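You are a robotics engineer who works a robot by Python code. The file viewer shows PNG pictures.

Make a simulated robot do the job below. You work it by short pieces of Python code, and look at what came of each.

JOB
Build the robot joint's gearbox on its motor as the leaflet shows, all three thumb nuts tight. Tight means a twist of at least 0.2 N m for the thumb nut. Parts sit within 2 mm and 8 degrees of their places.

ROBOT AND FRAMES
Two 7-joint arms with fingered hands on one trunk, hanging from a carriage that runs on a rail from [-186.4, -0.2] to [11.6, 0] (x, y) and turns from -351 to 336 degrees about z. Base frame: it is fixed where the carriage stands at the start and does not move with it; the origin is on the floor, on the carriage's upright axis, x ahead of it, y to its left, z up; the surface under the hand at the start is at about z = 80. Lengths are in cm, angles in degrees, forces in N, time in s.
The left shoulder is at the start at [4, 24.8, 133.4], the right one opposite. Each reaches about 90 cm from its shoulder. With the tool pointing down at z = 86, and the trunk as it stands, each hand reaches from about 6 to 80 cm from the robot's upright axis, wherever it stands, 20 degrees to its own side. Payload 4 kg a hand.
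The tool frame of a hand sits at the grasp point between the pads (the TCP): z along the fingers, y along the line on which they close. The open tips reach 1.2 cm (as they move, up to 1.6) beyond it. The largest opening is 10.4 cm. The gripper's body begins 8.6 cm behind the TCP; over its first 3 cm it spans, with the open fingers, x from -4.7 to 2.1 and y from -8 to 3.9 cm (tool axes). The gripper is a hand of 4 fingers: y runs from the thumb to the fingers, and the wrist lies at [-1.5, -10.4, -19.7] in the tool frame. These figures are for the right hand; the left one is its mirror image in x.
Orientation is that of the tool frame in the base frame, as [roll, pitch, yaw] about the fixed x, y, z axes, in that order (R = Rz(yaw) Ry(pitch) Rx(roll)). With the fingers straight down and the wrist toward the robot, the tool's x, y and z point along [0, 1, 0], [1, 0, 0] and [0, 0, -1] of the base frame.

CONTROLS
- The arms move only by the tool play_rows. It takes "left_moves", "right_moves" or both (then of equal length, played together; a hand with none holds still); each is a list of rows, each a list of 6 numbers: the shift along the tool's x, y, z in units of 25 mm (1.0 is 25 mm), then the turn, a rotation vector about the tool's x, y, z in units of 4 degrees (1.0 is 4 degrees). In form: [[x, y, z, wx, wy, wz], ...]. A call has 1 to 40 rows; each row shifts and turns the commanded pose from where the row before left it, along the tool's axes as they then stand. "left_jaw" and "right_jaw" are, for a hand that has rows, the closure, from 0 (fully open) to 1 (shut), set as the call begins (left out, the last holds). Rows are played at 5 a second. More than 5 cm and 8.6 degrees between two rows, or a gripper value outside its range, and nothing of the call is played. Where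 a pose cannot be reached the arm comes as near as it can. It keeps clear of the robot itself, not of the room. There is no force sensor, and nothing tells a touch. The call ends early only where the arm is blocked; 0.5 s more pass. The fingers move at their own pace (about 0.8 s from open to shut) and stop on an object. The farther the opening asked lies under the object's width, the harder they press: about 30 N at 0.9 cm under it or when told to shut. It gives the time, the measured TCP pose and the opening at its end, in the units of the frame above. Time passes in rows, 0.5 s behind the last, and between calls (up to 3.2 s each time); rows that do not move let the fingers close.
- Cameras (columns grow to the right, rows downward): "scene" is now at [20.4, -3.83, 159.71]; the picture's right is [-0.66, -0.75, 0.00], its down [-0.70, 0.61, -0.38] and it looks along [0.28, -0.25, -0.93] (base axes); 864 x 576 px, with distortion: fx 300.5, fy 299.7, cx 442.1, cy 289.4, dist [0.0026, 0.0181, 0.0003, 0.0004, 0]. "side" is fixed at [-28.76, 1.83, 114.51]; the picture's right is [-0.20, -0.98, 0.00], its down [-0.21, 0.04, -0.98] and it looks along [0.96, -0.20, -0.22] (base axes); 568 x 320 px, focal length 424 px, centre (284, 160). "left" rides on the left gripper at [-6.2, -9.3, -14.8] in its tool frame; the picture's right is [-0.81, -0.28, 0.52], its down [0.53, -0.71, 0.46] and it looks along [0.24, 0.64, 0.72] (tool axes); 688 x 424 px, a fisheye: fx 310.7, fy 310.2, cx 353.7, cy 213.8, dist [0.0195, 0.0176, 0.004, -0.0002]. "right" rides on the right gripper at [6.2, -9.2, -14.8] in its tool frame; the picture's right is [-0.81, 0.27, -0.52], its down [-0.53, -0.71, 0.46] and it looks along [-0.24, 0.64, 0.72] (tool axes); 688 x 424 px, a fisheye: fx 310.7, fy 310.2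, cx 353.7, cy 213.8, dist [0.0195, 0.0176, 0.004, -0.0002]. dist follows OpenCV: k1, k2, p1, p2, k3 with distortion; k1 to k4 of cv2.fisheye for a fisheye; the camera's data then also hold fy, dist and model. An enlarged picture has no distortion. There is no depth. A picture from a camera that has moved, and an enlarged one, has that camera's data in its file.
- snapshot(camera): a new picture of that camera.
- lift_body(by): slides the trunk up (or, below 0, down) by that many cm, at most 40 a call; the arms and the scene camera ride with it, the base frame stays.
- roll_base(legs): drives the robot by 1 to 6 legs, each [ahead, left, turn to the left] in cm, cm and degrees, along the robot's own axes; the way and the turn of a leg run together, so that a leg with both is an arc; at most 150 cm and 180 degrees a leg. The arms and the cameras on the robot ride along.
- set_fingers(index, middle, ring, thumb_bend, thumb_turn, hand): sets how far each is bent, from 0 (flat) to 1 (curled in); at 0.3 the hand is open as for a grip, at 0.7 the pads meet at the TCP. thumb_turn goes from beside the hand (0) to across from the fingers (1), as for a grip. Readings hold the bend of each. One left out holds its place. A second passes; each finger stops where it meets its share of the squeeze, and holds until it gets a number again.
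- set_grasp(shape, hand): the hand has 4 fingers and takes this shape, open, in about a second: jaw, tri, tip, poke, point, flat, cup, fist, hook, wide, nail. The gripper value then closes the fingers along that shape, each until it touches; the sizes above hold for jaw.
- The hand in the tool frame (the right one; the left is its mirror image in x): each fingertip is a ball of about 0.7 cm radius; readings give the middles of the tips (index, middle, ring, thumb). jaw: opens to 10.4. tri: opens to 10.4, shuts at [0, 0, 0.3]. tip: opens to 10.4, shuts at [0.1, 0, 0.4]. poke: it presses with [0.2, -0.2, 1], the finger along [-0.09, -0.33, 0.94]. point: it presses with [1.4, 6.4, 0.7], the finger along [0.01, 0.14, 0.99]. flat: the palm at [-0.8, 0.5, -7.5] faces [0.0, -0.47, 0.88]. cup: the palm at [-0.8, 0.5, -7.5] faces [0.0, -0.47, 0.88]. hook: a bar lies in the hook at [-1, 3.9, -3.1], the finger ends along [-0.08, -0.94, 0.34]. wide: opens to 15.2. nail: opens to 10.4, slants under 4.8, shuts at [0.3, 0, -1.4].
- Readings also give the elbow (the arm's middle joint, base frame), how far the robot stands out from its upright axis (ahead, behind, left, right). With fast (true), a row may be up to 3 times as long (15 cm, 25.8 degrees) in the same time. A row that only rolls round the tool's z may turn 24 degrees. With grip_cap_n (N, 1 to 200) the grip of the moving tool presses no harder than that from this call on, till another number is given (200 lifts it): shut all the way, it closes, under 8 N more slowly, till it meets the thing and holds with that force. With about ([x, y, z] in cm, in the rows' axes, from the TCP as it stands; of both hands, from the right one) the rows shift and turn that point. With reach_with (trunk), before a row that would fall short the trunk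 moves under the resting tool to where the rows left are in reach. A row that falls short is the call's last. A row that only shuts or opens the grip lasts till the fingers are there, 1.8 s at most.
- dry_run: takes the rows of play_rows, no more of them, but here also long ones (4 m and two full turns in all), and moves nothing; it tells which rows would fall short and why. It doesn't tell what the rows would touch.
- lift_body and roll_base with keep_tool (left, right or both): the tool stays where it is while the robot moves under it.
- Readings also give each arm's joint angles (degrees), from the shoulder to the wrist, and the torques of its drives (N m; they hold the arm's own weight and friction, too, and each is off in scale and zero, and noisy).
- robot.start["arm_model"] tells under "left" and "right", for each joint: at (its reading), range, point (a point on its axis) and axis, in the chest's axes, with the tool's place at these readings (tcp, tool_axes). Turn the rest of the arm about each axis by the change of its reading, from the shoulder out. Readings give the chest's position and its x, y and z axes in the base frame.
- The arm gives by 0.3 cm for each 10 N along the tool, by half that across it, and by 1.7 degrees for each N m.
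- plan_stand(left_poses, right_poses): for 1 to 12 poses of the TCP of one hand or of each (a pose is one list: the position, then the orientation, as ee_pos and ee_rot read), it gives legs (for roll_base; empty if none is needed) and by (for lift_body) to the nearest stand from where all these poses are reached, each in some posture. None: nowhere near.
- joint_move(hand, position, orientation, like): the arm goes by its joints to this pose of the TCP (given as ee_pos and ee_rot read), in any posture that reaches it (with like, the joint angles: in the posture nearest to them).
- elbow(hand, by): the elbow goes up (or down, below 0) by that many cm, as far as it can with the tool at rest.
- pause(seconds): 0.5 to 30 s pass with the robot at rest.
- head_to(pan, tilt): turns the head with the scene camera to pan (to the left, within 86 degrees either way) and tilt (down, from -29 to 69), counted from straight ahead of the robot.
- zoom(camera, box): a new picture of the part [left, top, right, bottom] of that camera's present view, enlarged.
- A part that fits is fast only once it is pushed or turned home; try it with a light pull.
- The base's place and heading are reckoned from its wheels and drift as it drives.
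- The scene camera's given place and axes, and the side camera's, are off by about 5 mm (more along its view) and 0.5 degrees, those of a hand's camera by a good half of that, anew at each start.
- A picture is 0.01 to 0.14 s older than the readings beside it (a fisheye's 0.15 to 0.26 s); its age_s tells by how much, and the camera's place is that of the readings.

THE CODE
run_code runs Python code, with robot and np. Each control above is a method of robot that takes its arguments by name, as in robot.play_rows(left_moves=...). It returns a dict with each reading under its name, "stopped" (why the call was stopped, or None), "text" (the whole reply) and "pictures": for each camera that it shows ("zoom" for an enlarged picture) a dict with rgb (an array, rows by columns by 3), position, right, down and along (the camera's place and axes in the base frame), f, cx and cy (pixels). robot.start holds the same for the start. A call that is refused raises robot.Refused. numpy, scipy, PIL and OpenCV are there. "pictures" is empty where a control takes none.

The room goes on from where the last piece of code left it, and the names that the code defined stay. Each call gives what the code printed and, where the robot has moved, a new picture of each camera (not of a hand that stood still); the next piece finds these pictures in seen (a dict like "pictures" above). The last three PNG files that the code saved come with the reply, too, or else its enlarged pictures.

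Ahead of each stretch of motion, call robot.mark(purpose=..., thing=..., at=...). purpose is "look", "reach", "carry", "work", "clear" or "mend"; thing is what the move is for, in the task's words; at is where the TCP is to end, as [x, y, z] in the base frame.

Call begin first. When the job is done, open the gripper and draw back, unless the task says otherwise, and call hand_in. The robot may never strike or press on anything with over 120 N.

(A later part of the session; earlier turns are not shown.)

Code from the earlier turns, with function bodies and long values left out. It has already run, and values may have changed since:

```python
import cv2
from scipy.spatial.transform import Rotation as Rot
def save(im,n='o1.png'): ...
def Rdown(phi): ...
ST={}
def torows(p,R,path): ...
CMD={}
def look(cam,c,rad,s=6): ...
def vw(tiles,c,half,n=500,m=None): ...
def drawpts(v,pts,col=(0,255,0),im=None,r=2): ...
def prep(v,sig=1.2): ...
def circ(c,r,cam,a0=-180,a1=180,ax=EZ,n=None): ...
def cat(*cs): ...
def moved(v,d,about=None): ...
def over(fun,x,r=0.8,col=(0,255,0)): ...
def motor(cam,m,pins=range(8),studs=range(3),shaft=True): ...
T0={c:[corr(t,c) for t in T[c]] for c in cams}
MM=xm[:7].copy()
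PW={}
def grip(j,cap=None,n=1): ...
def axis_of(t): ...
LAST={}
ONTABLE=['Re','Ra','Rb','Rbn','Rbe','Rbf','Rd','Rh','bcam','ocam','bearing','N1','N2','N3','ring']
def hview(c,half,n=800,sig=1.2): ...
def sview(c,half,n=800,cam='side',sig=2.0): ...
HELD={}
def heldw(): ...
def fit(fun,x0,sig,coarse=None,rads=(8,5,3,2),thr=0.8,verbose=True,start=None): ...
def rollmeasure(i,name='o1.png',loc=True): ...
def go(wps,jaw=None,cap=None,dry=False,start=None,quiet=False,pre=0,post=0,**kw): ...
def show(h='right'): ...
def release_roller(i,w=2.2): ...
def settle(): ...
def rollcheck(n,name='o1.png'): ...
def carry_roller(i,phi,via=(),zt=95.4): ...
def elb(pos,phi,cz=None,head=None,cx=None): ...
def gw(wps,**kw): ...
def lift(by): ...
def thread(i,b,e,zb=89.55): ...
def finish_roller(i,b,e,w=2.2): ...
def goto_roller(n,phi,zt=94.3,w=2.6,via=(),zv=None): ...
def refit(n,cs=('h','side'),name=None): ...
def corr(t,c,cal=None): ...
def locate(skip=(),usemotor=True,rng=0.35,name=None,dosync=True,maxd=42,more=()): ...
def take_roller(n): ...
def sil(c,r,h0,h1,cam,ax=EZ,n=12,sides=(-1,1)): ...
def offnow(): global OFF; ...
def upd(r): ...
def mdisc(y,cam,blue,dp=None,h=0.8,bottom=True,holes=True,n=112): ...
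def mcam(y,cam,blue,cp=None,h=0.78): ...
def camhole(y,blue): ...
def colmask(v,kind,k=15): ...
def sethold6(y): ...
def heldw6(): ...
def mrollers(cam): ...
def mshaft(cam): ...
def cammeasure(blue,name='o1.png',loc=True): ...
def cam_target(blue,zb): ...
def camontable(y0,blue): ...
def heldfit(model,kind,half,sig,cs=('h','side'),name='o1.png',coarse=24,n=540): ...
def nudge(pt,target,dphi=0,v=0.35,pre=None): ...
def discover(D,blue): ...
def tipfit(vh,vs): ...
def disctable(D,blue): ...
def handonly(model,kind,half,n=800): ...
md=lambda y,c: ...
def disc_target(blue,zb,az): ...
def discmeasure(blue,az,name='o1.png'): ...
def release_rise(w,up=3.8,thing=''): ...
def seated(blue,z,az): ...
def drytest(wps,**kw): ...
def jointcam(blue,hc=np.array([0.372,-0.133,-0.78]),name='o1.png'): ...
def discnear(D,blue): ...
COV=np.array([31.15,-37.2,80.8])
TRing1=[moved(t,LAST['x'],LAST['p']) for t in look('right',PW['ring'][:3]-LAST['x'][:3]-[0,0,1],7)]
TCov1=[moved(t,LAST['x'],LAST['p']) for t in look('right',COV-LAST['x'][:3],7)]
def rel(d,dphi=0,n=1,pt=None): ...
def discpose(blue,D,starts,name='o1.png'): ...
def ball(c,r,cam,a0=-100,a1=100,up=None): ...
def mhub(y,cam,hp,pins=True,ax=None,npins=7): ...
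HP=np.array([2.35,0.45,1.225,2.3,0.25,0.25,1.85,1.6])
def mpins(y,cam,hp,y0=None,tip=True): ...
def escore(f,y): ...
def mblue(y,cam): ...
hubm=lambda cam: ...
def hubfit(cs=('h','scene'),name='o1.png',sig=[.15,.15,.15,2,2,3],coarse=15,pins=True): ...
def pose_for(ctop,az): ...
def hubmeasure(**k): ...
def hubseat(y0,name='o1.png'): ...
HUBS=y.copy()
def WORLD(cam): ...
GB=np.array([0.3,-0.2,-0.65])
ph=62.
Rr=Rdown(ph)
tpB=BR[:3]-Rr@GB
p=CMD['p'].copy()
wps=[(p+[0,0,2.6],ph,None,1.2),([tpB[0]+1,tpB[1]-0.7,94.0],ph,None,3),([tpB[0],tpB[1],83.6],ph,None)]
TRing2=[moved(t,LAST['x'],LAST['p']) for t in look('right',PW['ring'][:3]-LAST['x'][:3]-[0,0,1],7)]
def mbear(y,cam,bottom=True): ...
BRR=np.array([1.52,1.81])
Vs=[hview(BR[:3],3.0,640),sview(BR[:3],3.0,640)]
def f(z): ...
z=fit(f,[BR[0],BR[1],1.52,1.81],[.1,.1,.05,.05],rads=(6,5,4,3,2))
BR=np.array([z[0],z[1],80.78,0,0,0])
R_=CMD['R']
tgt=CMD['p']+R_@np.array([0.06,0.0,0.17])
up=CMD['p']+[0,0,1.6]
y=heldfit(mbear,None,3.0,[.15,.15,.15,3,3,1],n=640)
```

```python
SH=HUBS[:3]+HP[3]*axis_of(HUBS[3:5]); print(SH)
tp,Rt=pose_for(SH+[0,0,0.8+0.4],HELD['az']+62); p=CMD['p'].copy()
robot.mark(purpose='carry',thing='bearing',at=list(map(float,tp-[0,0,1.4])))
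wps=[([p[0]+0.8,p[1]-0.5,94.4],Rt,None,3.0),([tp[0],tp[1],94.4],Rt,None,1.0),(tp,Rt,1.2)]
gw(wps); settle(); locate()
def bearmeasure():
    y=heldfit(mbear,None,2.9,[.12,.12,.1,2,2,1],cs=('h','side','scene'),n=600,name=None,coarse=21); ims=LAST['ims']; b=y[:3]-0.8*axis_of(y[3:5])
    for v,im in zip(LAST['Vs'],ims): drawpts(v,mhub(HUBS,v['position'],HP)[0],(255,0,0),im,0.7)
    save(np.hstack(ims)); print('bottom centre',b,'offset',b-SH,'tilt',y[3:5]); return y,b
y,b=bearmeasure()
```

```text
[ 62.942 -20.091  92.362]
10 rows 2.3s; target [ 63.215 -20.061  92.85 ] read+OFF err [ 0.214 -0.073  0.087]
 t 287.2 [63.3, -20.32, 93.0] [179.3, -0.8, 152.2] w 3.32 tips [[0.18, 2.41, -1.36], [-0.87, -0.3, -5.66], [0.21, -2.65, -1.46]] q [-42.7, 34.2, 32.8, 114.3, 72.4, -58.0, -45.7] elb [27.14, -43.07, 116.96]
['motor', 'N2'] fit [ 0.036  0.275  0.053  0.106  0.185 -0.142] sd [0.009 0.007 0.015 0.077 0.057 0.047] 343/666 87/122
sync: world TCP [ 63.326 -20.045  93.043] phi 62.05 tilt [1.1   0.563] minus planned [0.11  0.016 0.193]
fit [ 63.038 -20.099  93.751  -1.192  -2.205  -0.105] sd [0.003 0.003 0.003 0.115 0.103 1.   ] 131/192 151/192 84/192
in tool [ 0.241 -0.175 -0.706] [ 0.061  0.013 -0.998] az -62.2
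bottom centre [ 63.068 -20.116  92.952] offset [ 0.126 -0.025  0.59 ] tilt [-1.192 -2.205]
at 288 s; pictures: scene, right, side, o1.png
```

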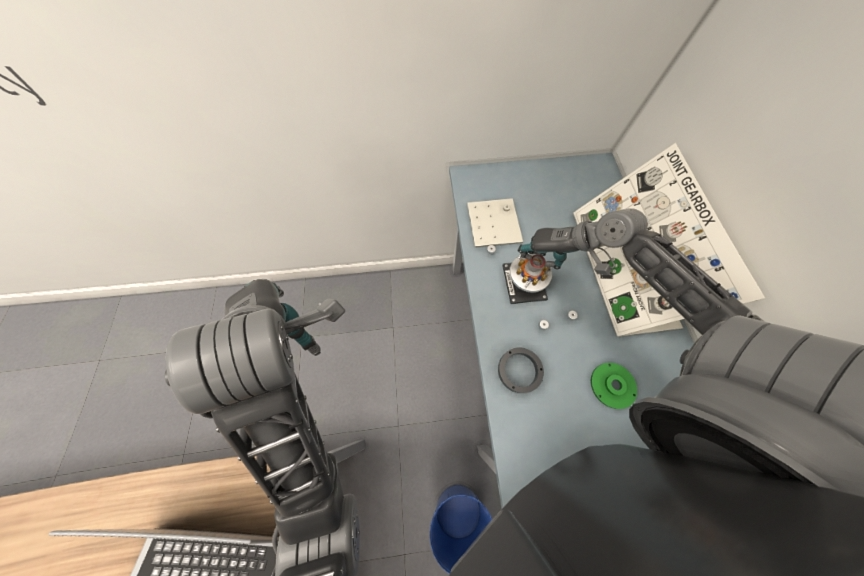

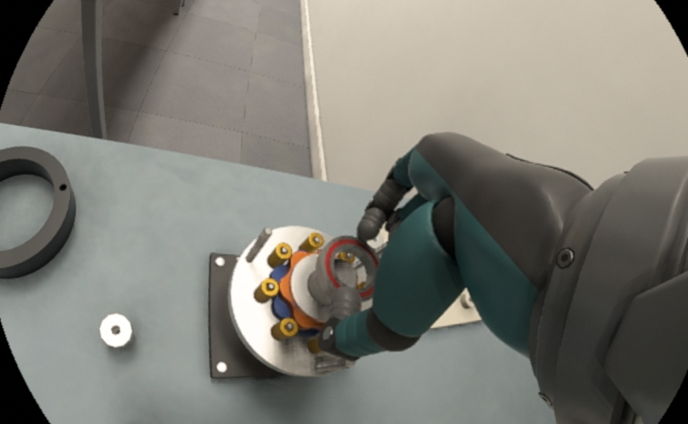

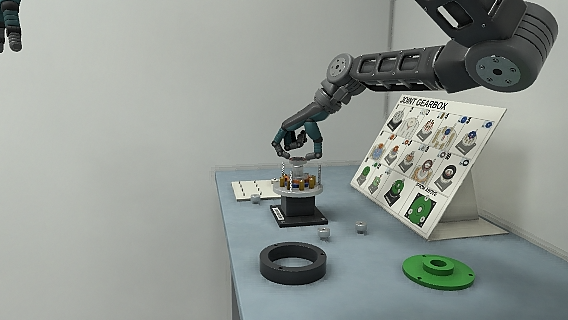

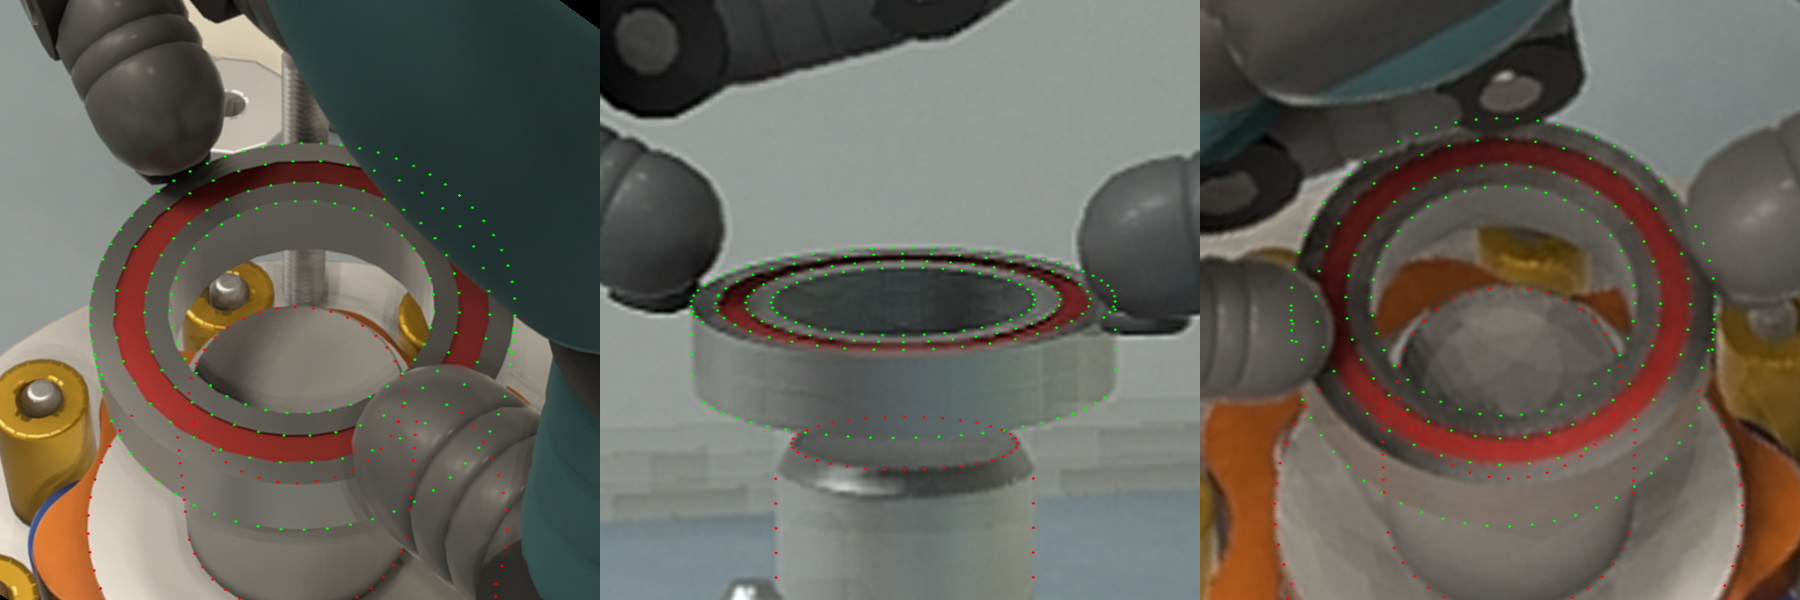

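```python
nudge(b,[b[0]-0.08,b[1]+0.02,92.22],0,v=0.35)
locate(); y,b=bearmeasure()
```

```text
['motor', 'N2'] fit [0.042 0.306 0.016 0.091 0.061 0.032] sd [0.008 0.007 0.016 0.074 0.059 0.047] 309/666 81/122
sync: world TCP [ 63.202 -19.974  92.256] phi 61.92 tilt [0.997 0.485] minus planned [-0.044  0.051 -0.055]
fit [ 62.874 -20.024  92.922  -1.182  -3.191  -0.228] sd [0.003 0.003 0.003 0.126 0.106 1.   ] 111/192 134/192 86/192
in tool [ 0.276 -0.191 -0.664] [ 0.074  0.003 -0.997] az -62.2
bottom centre [ 62.918 -20.041  92.123] offset [-0.024  0.05  -0.239] tilt [-1.182 -3.191]
at 289 s; pictures: scene, right, side, o1.png
```

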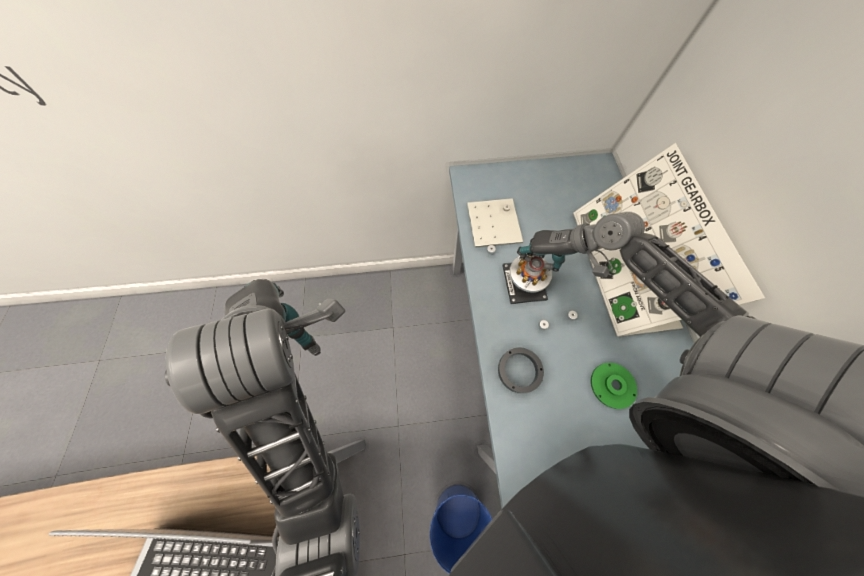

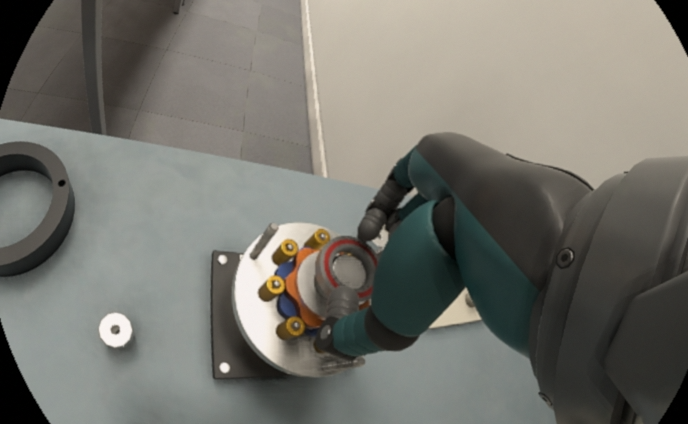

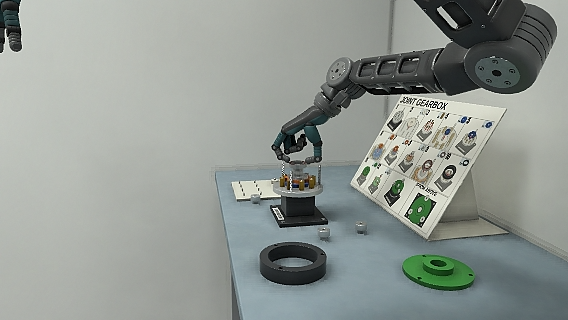

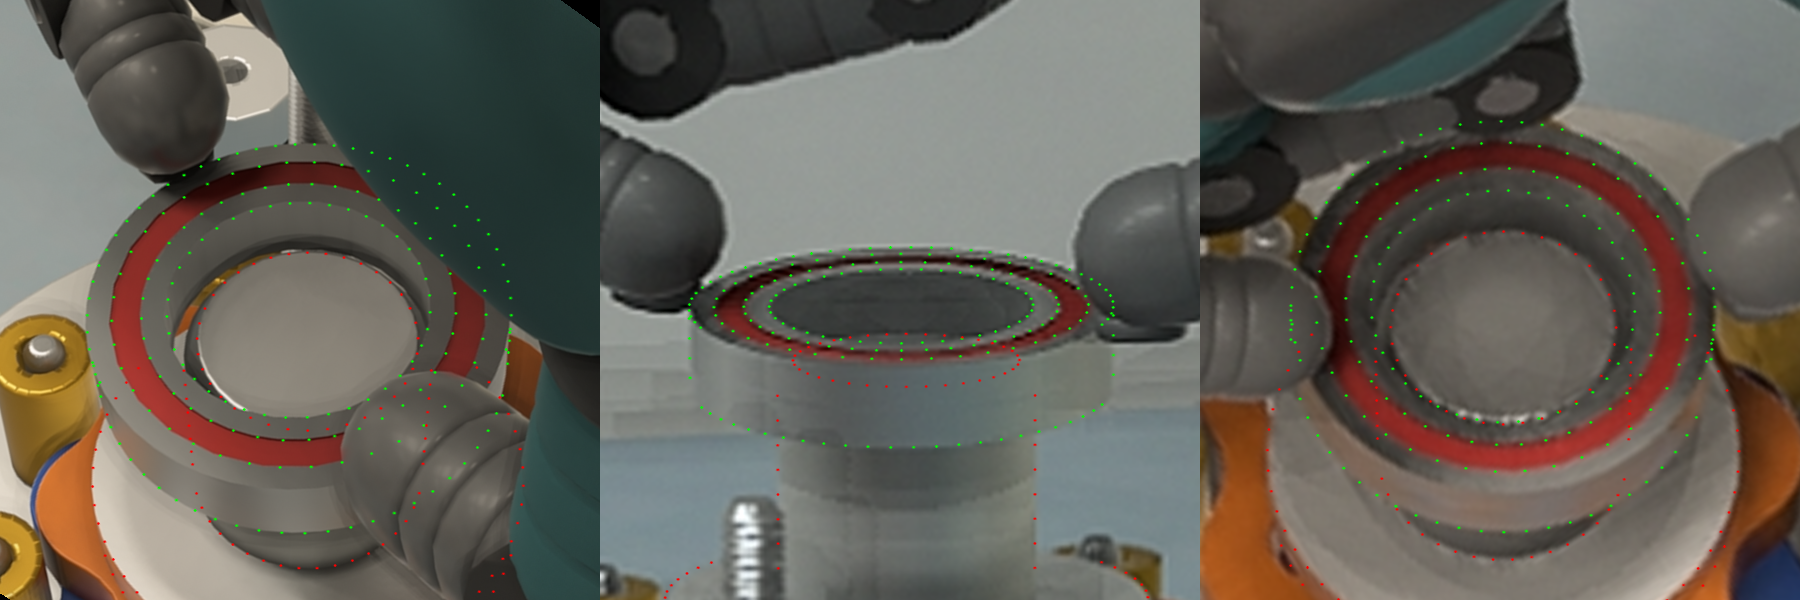

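```python
rel([0.04,-0.04,-0.85],n=5); show()
locate(); y,b=bearmeasure()
```

```text
t 291.3 [63.21, -20.32, 91.73] [179.3, -0.8, 151.9] w 0.0 tips [[0.42, 0.45, -1.31], [-0.86, -0.34, -4.72], [0.18, -0.77, -1.46]] q [-42.1, 33.7, 31.2, 112.6, 72.0, -56.6, -47.1] elb [27.27, -42.64, 116.84]
['motor', 'N2'] fit [ 0.069  0.293 -0.084  0.089  0.05   0.025] sd [0.007 0.005 0.013 0.068 0.052 0.043] 348/666 87/122
sync: world TCP [ 63.279 -20.027  91.646] phi 61.91 tilt [1.083 0.426] minus planned [ 0.037 -0.013  0.239]
fit [ 62.903 -20.161  92.192  -0.414  -2.49   -0.237] sd [0.006 0.006 0.006 0.274 0.232 1.   ] 29/192 41/192 35/192
in tool [ 0.277 -0.288 -0.546] [ 0.057 -0.001 -0.998] az -62.2
bottom centre [ 62.938 -20.166  91.393] offset [-0.004 -0.076 -0.969] tilt [-0.414 -2.49 ]
at 291 s; pictures: scene, right, side, o1.png
```

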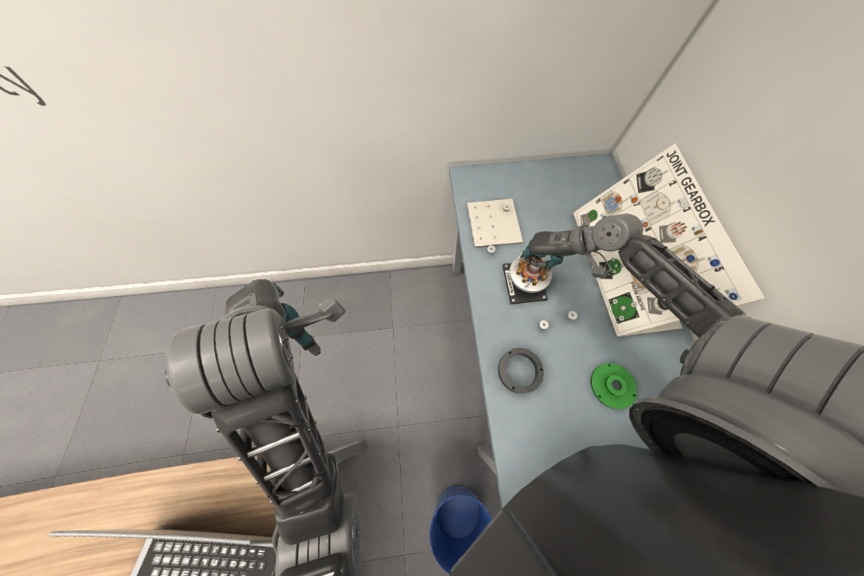

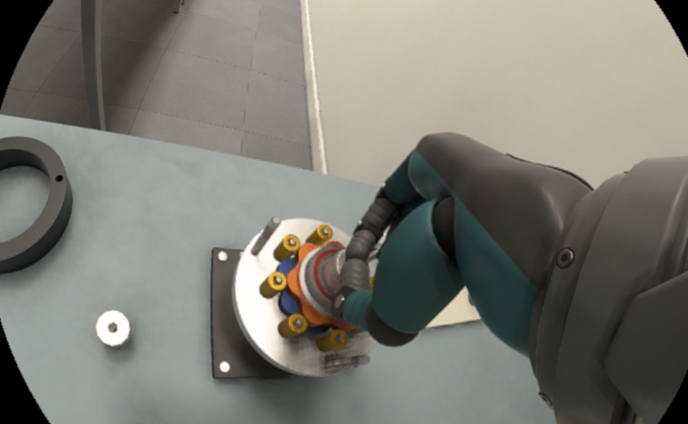

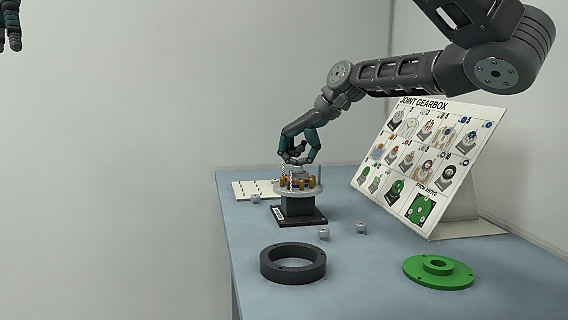

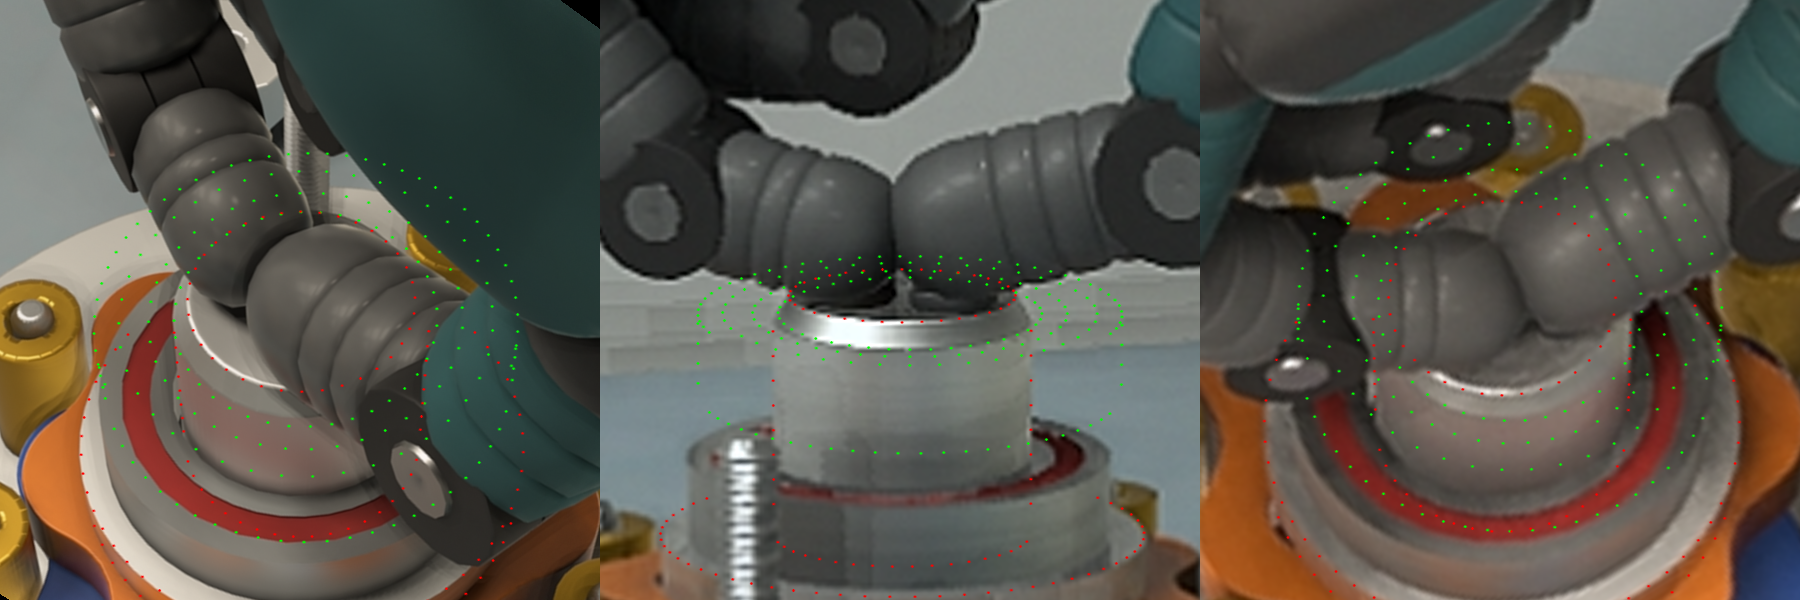

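```python
def mring(y,cam,rp=None,bottom=True,holes=True):
    """y: top centre, tilt2, hole azimuth"""
    ro,ri,h,Rh,rh=RP if rp is None else rp
    ax=axis_of(y[3:5]); Rm=Rot.from_rotvec(np.radians([y[3],y[4],0])).as_matrix()@Rot.from_euler('z',y[5],degrees=True).as_matrix(); c=np.array(y[:3],float)
    d=cam-c; far=np.linalg.norm(d-(d@ax)*ax)>1.6*ro
    cs=[circ(c,ro,cam,ax=ax,n=90),circ(c,ri,cam,ax=ax,n=70)]
    if bottom and far: cs+=[circ(c-h*ax,ro,cam,-55,55,ax,n=30)]
    if holes:
        for k in range(3):
            a=2*np.pi*k/3; cs.append(circ(c+Rm@[Rh*np.cos(a),Rh*np.sin(a),0],rh,cam,ax=ax,n=24))
    return cat(*cs)
RP=np.array([5.8,4.39,2.5,5.15,0.35]); RG=np.r_[PW['ring'][:3],0,0,24.]
TRingS=look('side',RG[:3]-[0,0,1],7.5)
VR=[prep(vw(T,RG[:3]-[0,0,0.8],6.6,800)) for T in (TRing1,TRing2,TRingS)]
f=lambda z:[(v,mring([z[0],z[1],z[2],0,0,z[3]],v['position'],z[4:])) for v in VR]
z=fit(f,np.r_[RG[:3],24,RP],[.1,.1,.1,3,.05,.05,.05,.05,.03],coarse=9,rads=(8,6,5,4,3,2)); RG=np.r_[z[:3],0,0,z[3]]; RP=z[4:]
save(np.hstack([cv2.resize(i,(620,620),interpolation=cv2.INTER_AREA) for i in over(f,z,1.2)]),'o1.png')
TCovS=look('side',COV,7.5); TCovC=look('scene',COV,7.5)
save(np.hstack([vw(T,COV,6.8,620)['rgb'] for T in (TCov1,TCovS,T0['scene'])]),'o2.png')
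print(ST['chest position'],ST['robot x, y, heading'])
for cz in (137.9,143,148,153):
    print(cz,'ring',[(ph,elb([37.5,-13.3,81.5],ph,cz),elb([40,-14,90],ph,cz)) for ph in(-6,54,114)])
    print('   cov',[(ph,elb([31.15,-37.2,81.5],ph,cz),elb([36,-34,90],ph,cz)) for ph in(-34,26,86)])
    print('   mot',[(ph,elb([63,-20,89],ph,cz),elb([55,-19,96],ph,cz)) for ph in(0,60,120)])
```

```text
fit [ 37.465 -13.298  82.533  24.454   5.787   4.367   2.487   5.16    0.35 ] sd [0.003 0.003 0.003 0.056 0.003 0.004] 228/262 199/232 215/262
[11.31, -0.04, 137.9] [11.49, -0.49, 34.9]
137.9 ring [(-6, 'X0.6', 'X2.4'), (54, '124/-34', '139/-53'), (114, '119/-55', '132/-62')]
   cov [(-34, 'X4.7', 'X5.3'), (26, 'X0.5', 'X2.2'), (86, '102/-75', '119/-82')]
   mot [(0, '122/-58', 'X0.6'), (60, '110/-53', '132/-56'), (120, '92/-78', '117/-79')]
143 ring [(-6, '113/-23', 'X0.7'), (54, '113/-24', '129/-39'), (114, '108/-52', '123/-59')]
   cov [(-34, 'X1.4', 'X3.6'), (26, '97/-40', 'X0.5'), (86, '92/-64', '111/-74')]
   mot [(0, '114/-50', '135/-55'), (60, '102/-48', '124/-51'), (120, '84/-76', '110/-75')]
148 ring [(-6, '102/-19', '121/-28'), (54, '102/-19', '120/-30'), (114, '97/-50', '113/-56')]
   cov [(-34, '96/-9', 'X1.1'), (26, '86/-35', '109/-38'), (86, '80/-57', '102/-64')]
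   mot [(0, '105/-43', '126/-48'), (60, '93/-44', '116/-47'), (120, '74/-74', '103/-72')]
153 ring [(-6, '90/-15', '110/-23'), (54, '90/-11', '109/-25'), (114, '85/-48', '103/-53')]
   cov [(-34, '84/-3', '107/-20'), (26, '73/-35', '99/-28'), (86, '67/-56', '92/-55')]
   mot [(0, '94/-36', '117/-41'), (60, '82/-41', '108/-43'), (120, '62/-72', '94/-69')]
at 291 s; pictures: o1.png, o2.png
```

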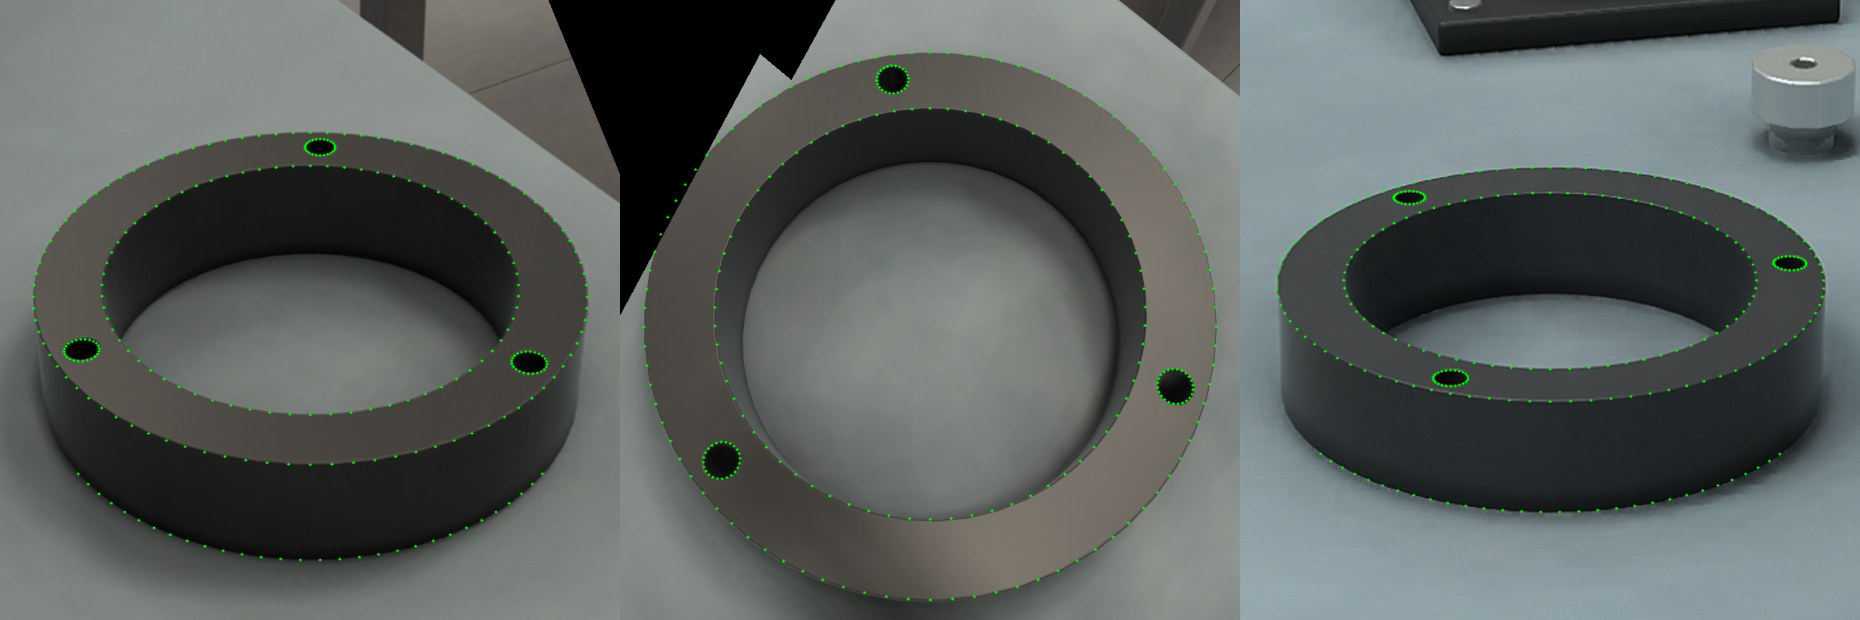

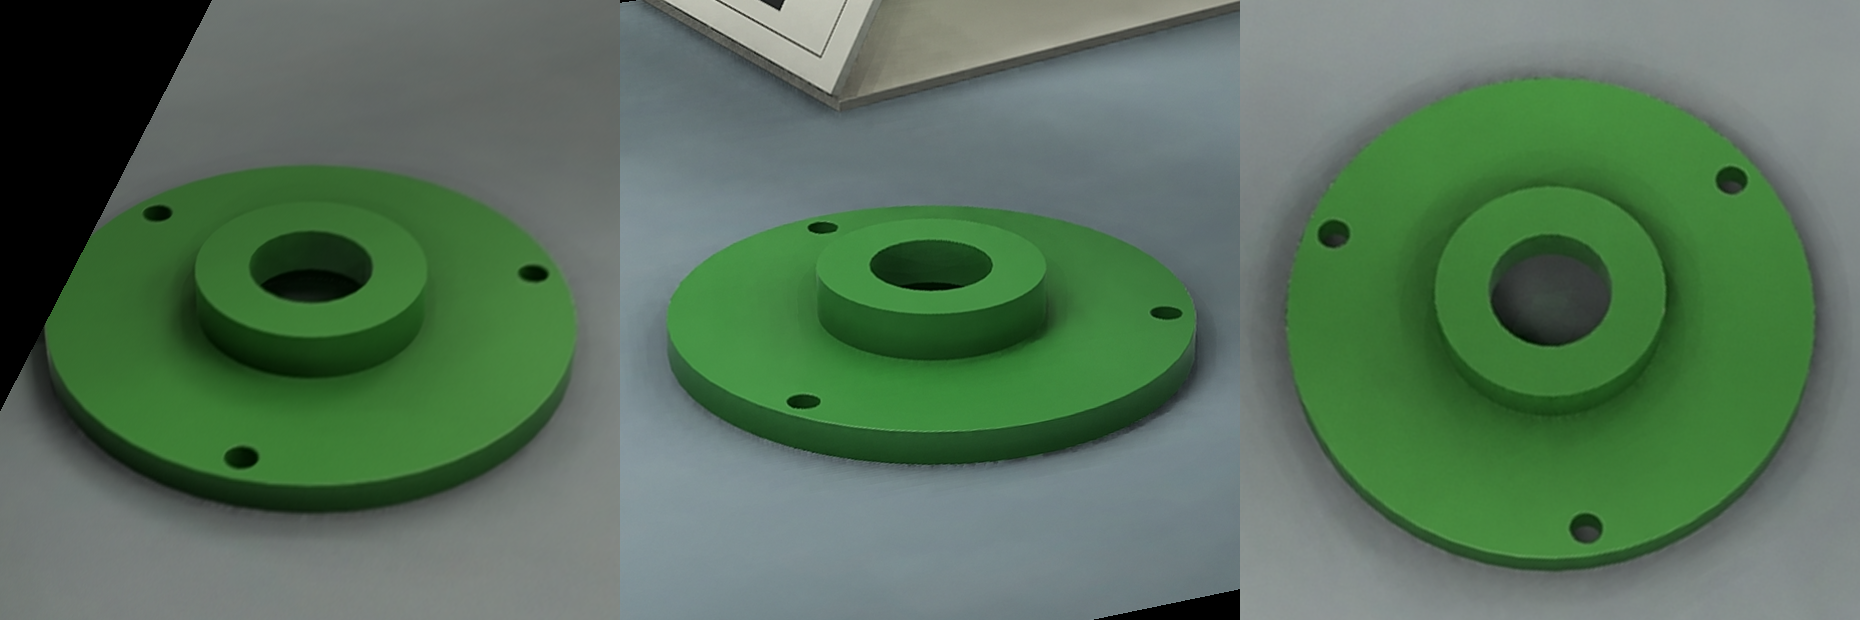

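```python
def mcov(y,cam,cp=None,holes=True):
    """y: flange top centre, tilt2, hole azimuth"""
    ro,h,rb,hb,ri,Rh,rh=CVP if cp is None else cp
    ax=axis_of(y[3:5]); Rm=Rot.from_rotvec(np.radians([y[3],y[4],0])).as_matrix()@Rot.from_euler('z',y[5],degrees=True).as_matrix(); c=np.array(y[:3],float)
    d=cam-c; dist=np.linalg.norm(d-(d@ax)*ax)
    cs=[circ(c,ro,cam,ax=ax,n=90),circ(c+hb*ax,rb,cam,ax=ax,n=48),circ(c+hb*ax,ri,cam,ax=ax,n=30),circ(c,rb,cam,-60,60,ax,n=16)]
    if dist>1.6*ro: cs+=[circ(c-h*ax,ro,cam,-50,50,ax,n=30)]
    if holes:
        for k in range(3):
            a=2*np.pi*k/3; cs.append(circ(c+Rm@[Rh*np.cos(a),Rh*np.sin(a),0],rh,cam,ax=ax,n=24))
    return cat(*cs)
CVP=np.array([5.8,0.8,2.5,1.2,1.35,5.15,0.35])
VC=[prep(vw(T,COV,6.8,800)) for T in (TCov1,TCovS)]
f=lambda z:[(v,mcov([z[0],z[1],z[2],0,0,z[3]],v['position'],z[4:])) for v in VC]
z=fit(f,np.r_[COV,-4,CVP],[.15,.15,.05,3,.03,.05,.05,.2,.05,.03,.03],coarse=15,rads=(8,6,5,4,3,2)); CV=np.r_[z[:3],0,0,z[3]]; CVP=z[4:]
save(np.hstack([cv2.resize(i,(620,620),interpolation=cv2.INTER_AREA) for i in over(f,z,1.2)]),'o2.png')
robot.mark(purpose='clear',thing='bearing',at=list(map(float,CMD['p']+[0,0,9])))
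lift(9); settle(); locate()
BS=np.r_[HUBS[:2],90.78,0,0,0]
Vs=[hview(BS[:3],3.2,620),sview(BS[:3],3.2,620)]
f=lambda z:[(v,mbear(z[:6],v['position'])) for v in Vs]+[(v,mhub(z[6:],v['position'],HP)) for v in Vs]
z=fit(f,np.r_[BS,HUBS],[.1,.1,.2,2,2,1]*2,rads=(8,6,5,4,3,2)); print(z[:6]-BS,z[6:]-HUBS); save(np.hstack(over(f,z)))
```

```text
fit [ 31.077 -37.192  80.813  -4.222   5.784   0.745   2.497   1.12    1.327   5.153   0.324] sd [0.004 0.004 0.004 0.086 0.005 0.008] 235/286 263/286
 t 293.1 [63.2, -20.38, 100.34] [179.4, -0.8, 151.9] w 0.0 tips [[0.53, 0.33, -1.45], [-0.82, -0.35, -5.61], [0.15, -0.68, -1.55]] q [-41.6, 33.2, 31.0, 112.1, 71.7, -56.9, -47.6] elb [27.02, -42.64, 125.35]
 chest [11.34, 0.02, 146.91] read+OFF err [ 0.05  -0.168 -0.368]
['motor', 'N1', 'N2'] fit [ 0.028  0.273  0.055  0.185 -0.047  0.113] sd [0.011 0.012 0.014 0.051 0.041 0.031] 435/666 72/122 91/122
sync: world TCP [ 63.228 -20.117 100.425] phi 62.00 tilt [1.09  0.378] minus planned [-0.051 -0.091 -0.221]
fit [ 62.963 -20.043  90.77    0.057  -0.078   0.     62.948 -20.088  89.977   0.042   0.033 182.8  ] sd [0.004 0.003 0.004 0.152 0.152 1.   ] 148/192 94/192 109/138 68/138
[ 0.012  0.054 -0.01   0.057 -0.078  0.   ] [-0.004  0.008 -0.007  0.18   0.267  0.   ]
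at 294 s; pictures: scene, right, left, side, o2.png, o1.png
```

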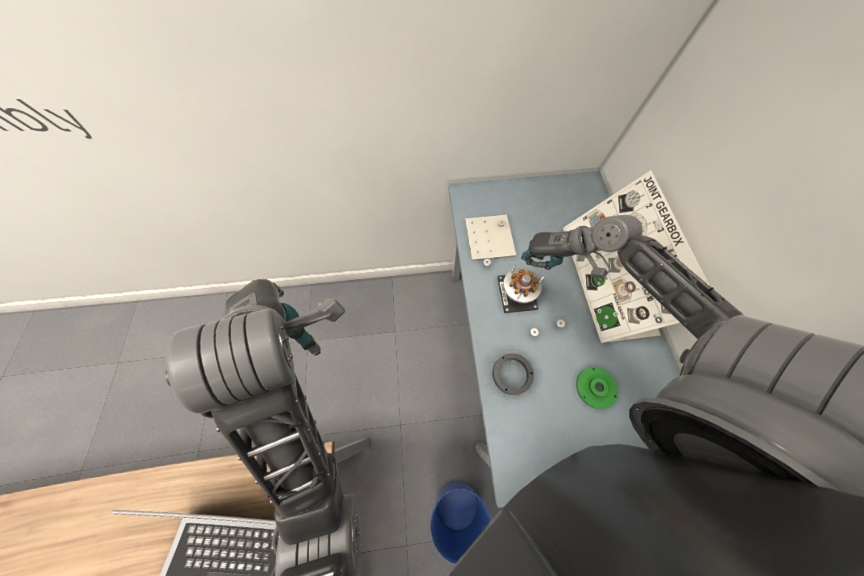

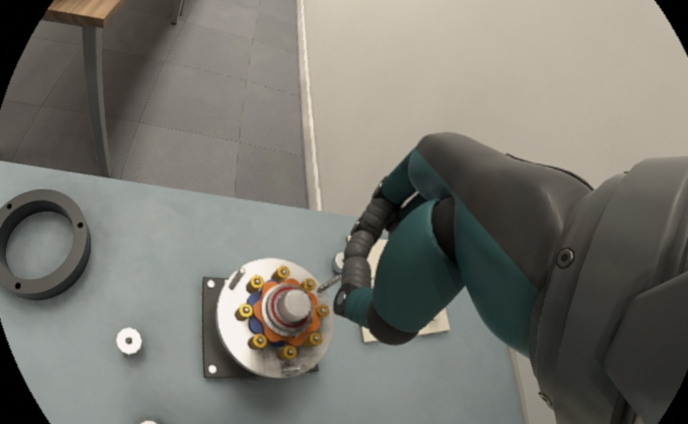

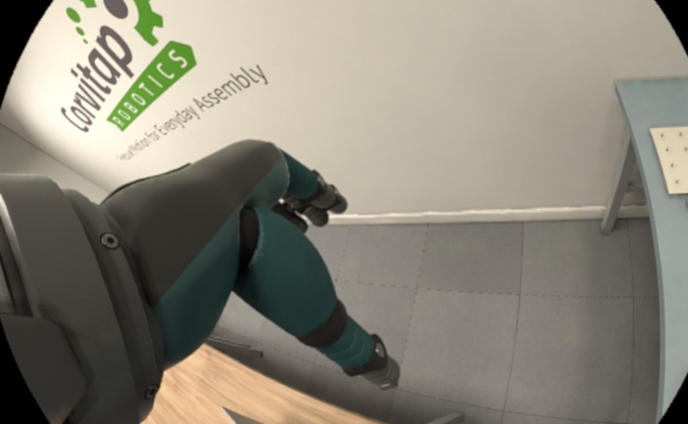

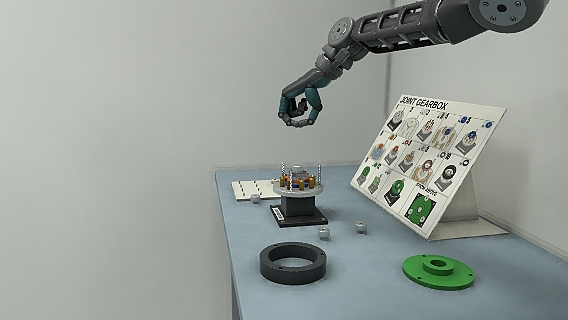

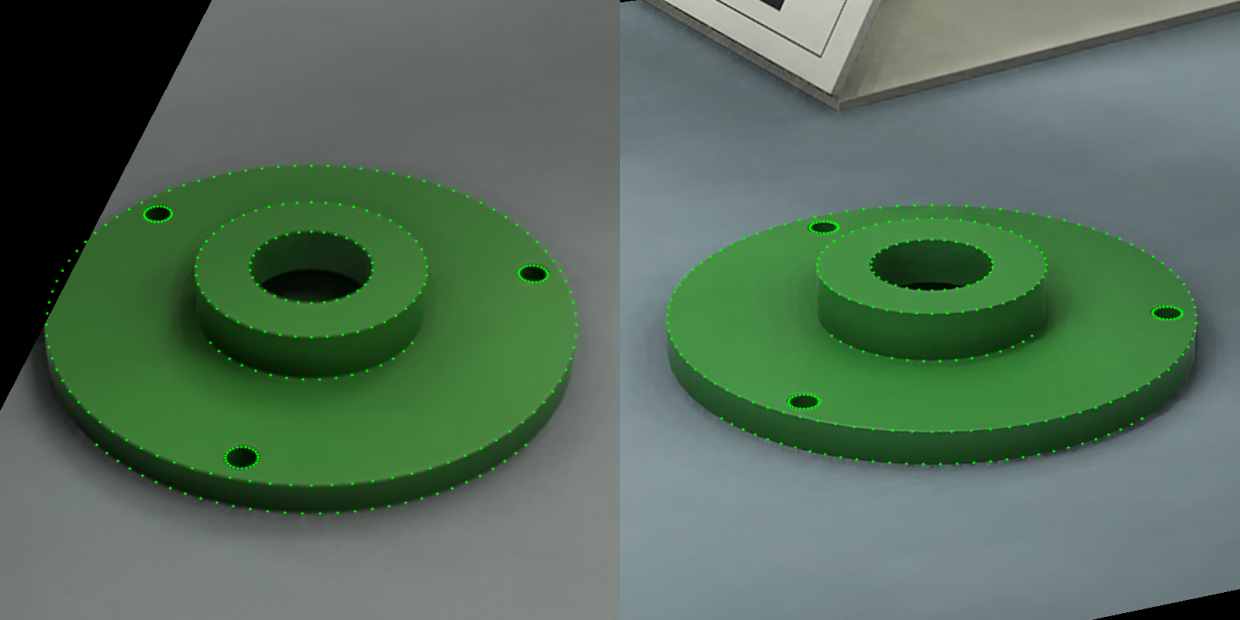

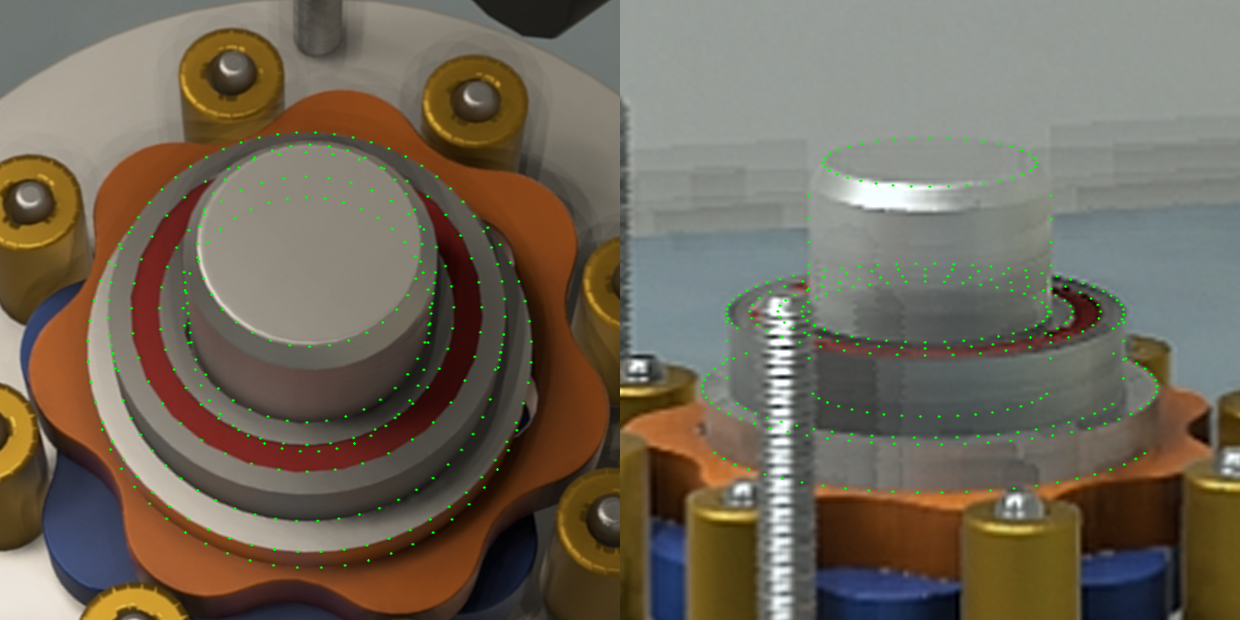

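```python
HUBS=z[6:].copy(); BS=z[:6].copy()
PW['ring'][:3]=RG[:3]
ph=64.; Rr=Rdown(ph); GR=np.array([-0.45,0.0,0.0]); tpR=np.r_[RG[:2],81.0]-Rr@GR
robot.mark(purpose='reach',thing='housing ring',at=list(map(float,tpR)))
wps=[([tpR[0]+2,tpR[1]-0.5,93.0],ph,None,6),([tpR[0],tpR[1],85.0],ph,None)]
gw(wps)
upd(robot.set_grasp(shape='wide',hand='right')); show(); print(ST['right_fingertips'],ST['right_bend'])
ringm=lambda cam:mring(RG,cam)
if 'ring' in ONTABLE: ONTABLE.remove('ring')
locate(more=[(RG[:3]-[0,0,0.8],6.6,ringm)],usemotor=False,name='o1.png')
v=sview(RG[:3]+[0,0,4],10,900); save(v['rgb'],'o2.png')
```

```text
11 rows 2.6s; target [ 37.06  -13.101  85.   ] read+OFF err [-0.168 -0.058 -0.22 ]
 t 296.2 [36.76, -13.35, 84.84] [-179.7, -0.1, 154.1] w 0.0 tips [[0.53, 0.33, -1.45], [-0.82, -0.35, -5.61], [0.15, -0.68, -1.55]] q [-59.0, 13.2, 3.4, 112.3, 51.5, -25.1, -58.7] elb [11.98, -38.74, 128.16]
 t 297.1 [36.77, -13.33, 84.85] [-179.7, -0.1, 154.1] w 14.81 tips [[0.56, 7.69, -1.1], [-1.14, 8.08, -1.2], [-0.14, -8.11, -1.37]] q [-59.0, 13.2, 3.4, 112.4, 51.5, -25.2, -58.7] elb [11.98, -38.74, 128.16]
[[0.56, 7.69, -1.1], [-1.14, 8.08, -1.2], [-2.73, 7.41, -1.04], [-0.14, -8.11, -1.37]] [0.19, 0.18, 0.2, 0.0, 1.0]
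['N2', 'more'] fit [ 0.088  0.258  0.094  0.124 -0.261  0.071] sd [0.006 0.011 0.019 0.08  0.103 0.052] 110/122 123/262
sync: world TCP [ 36.858 -13.072  84.944] phi 64.17 tilt [-0.103 -0.04 ] minus planned [-0.202  0.029 -0.056]
at 297 s; pictures: scene, right, side, o1.png, o2.png
```

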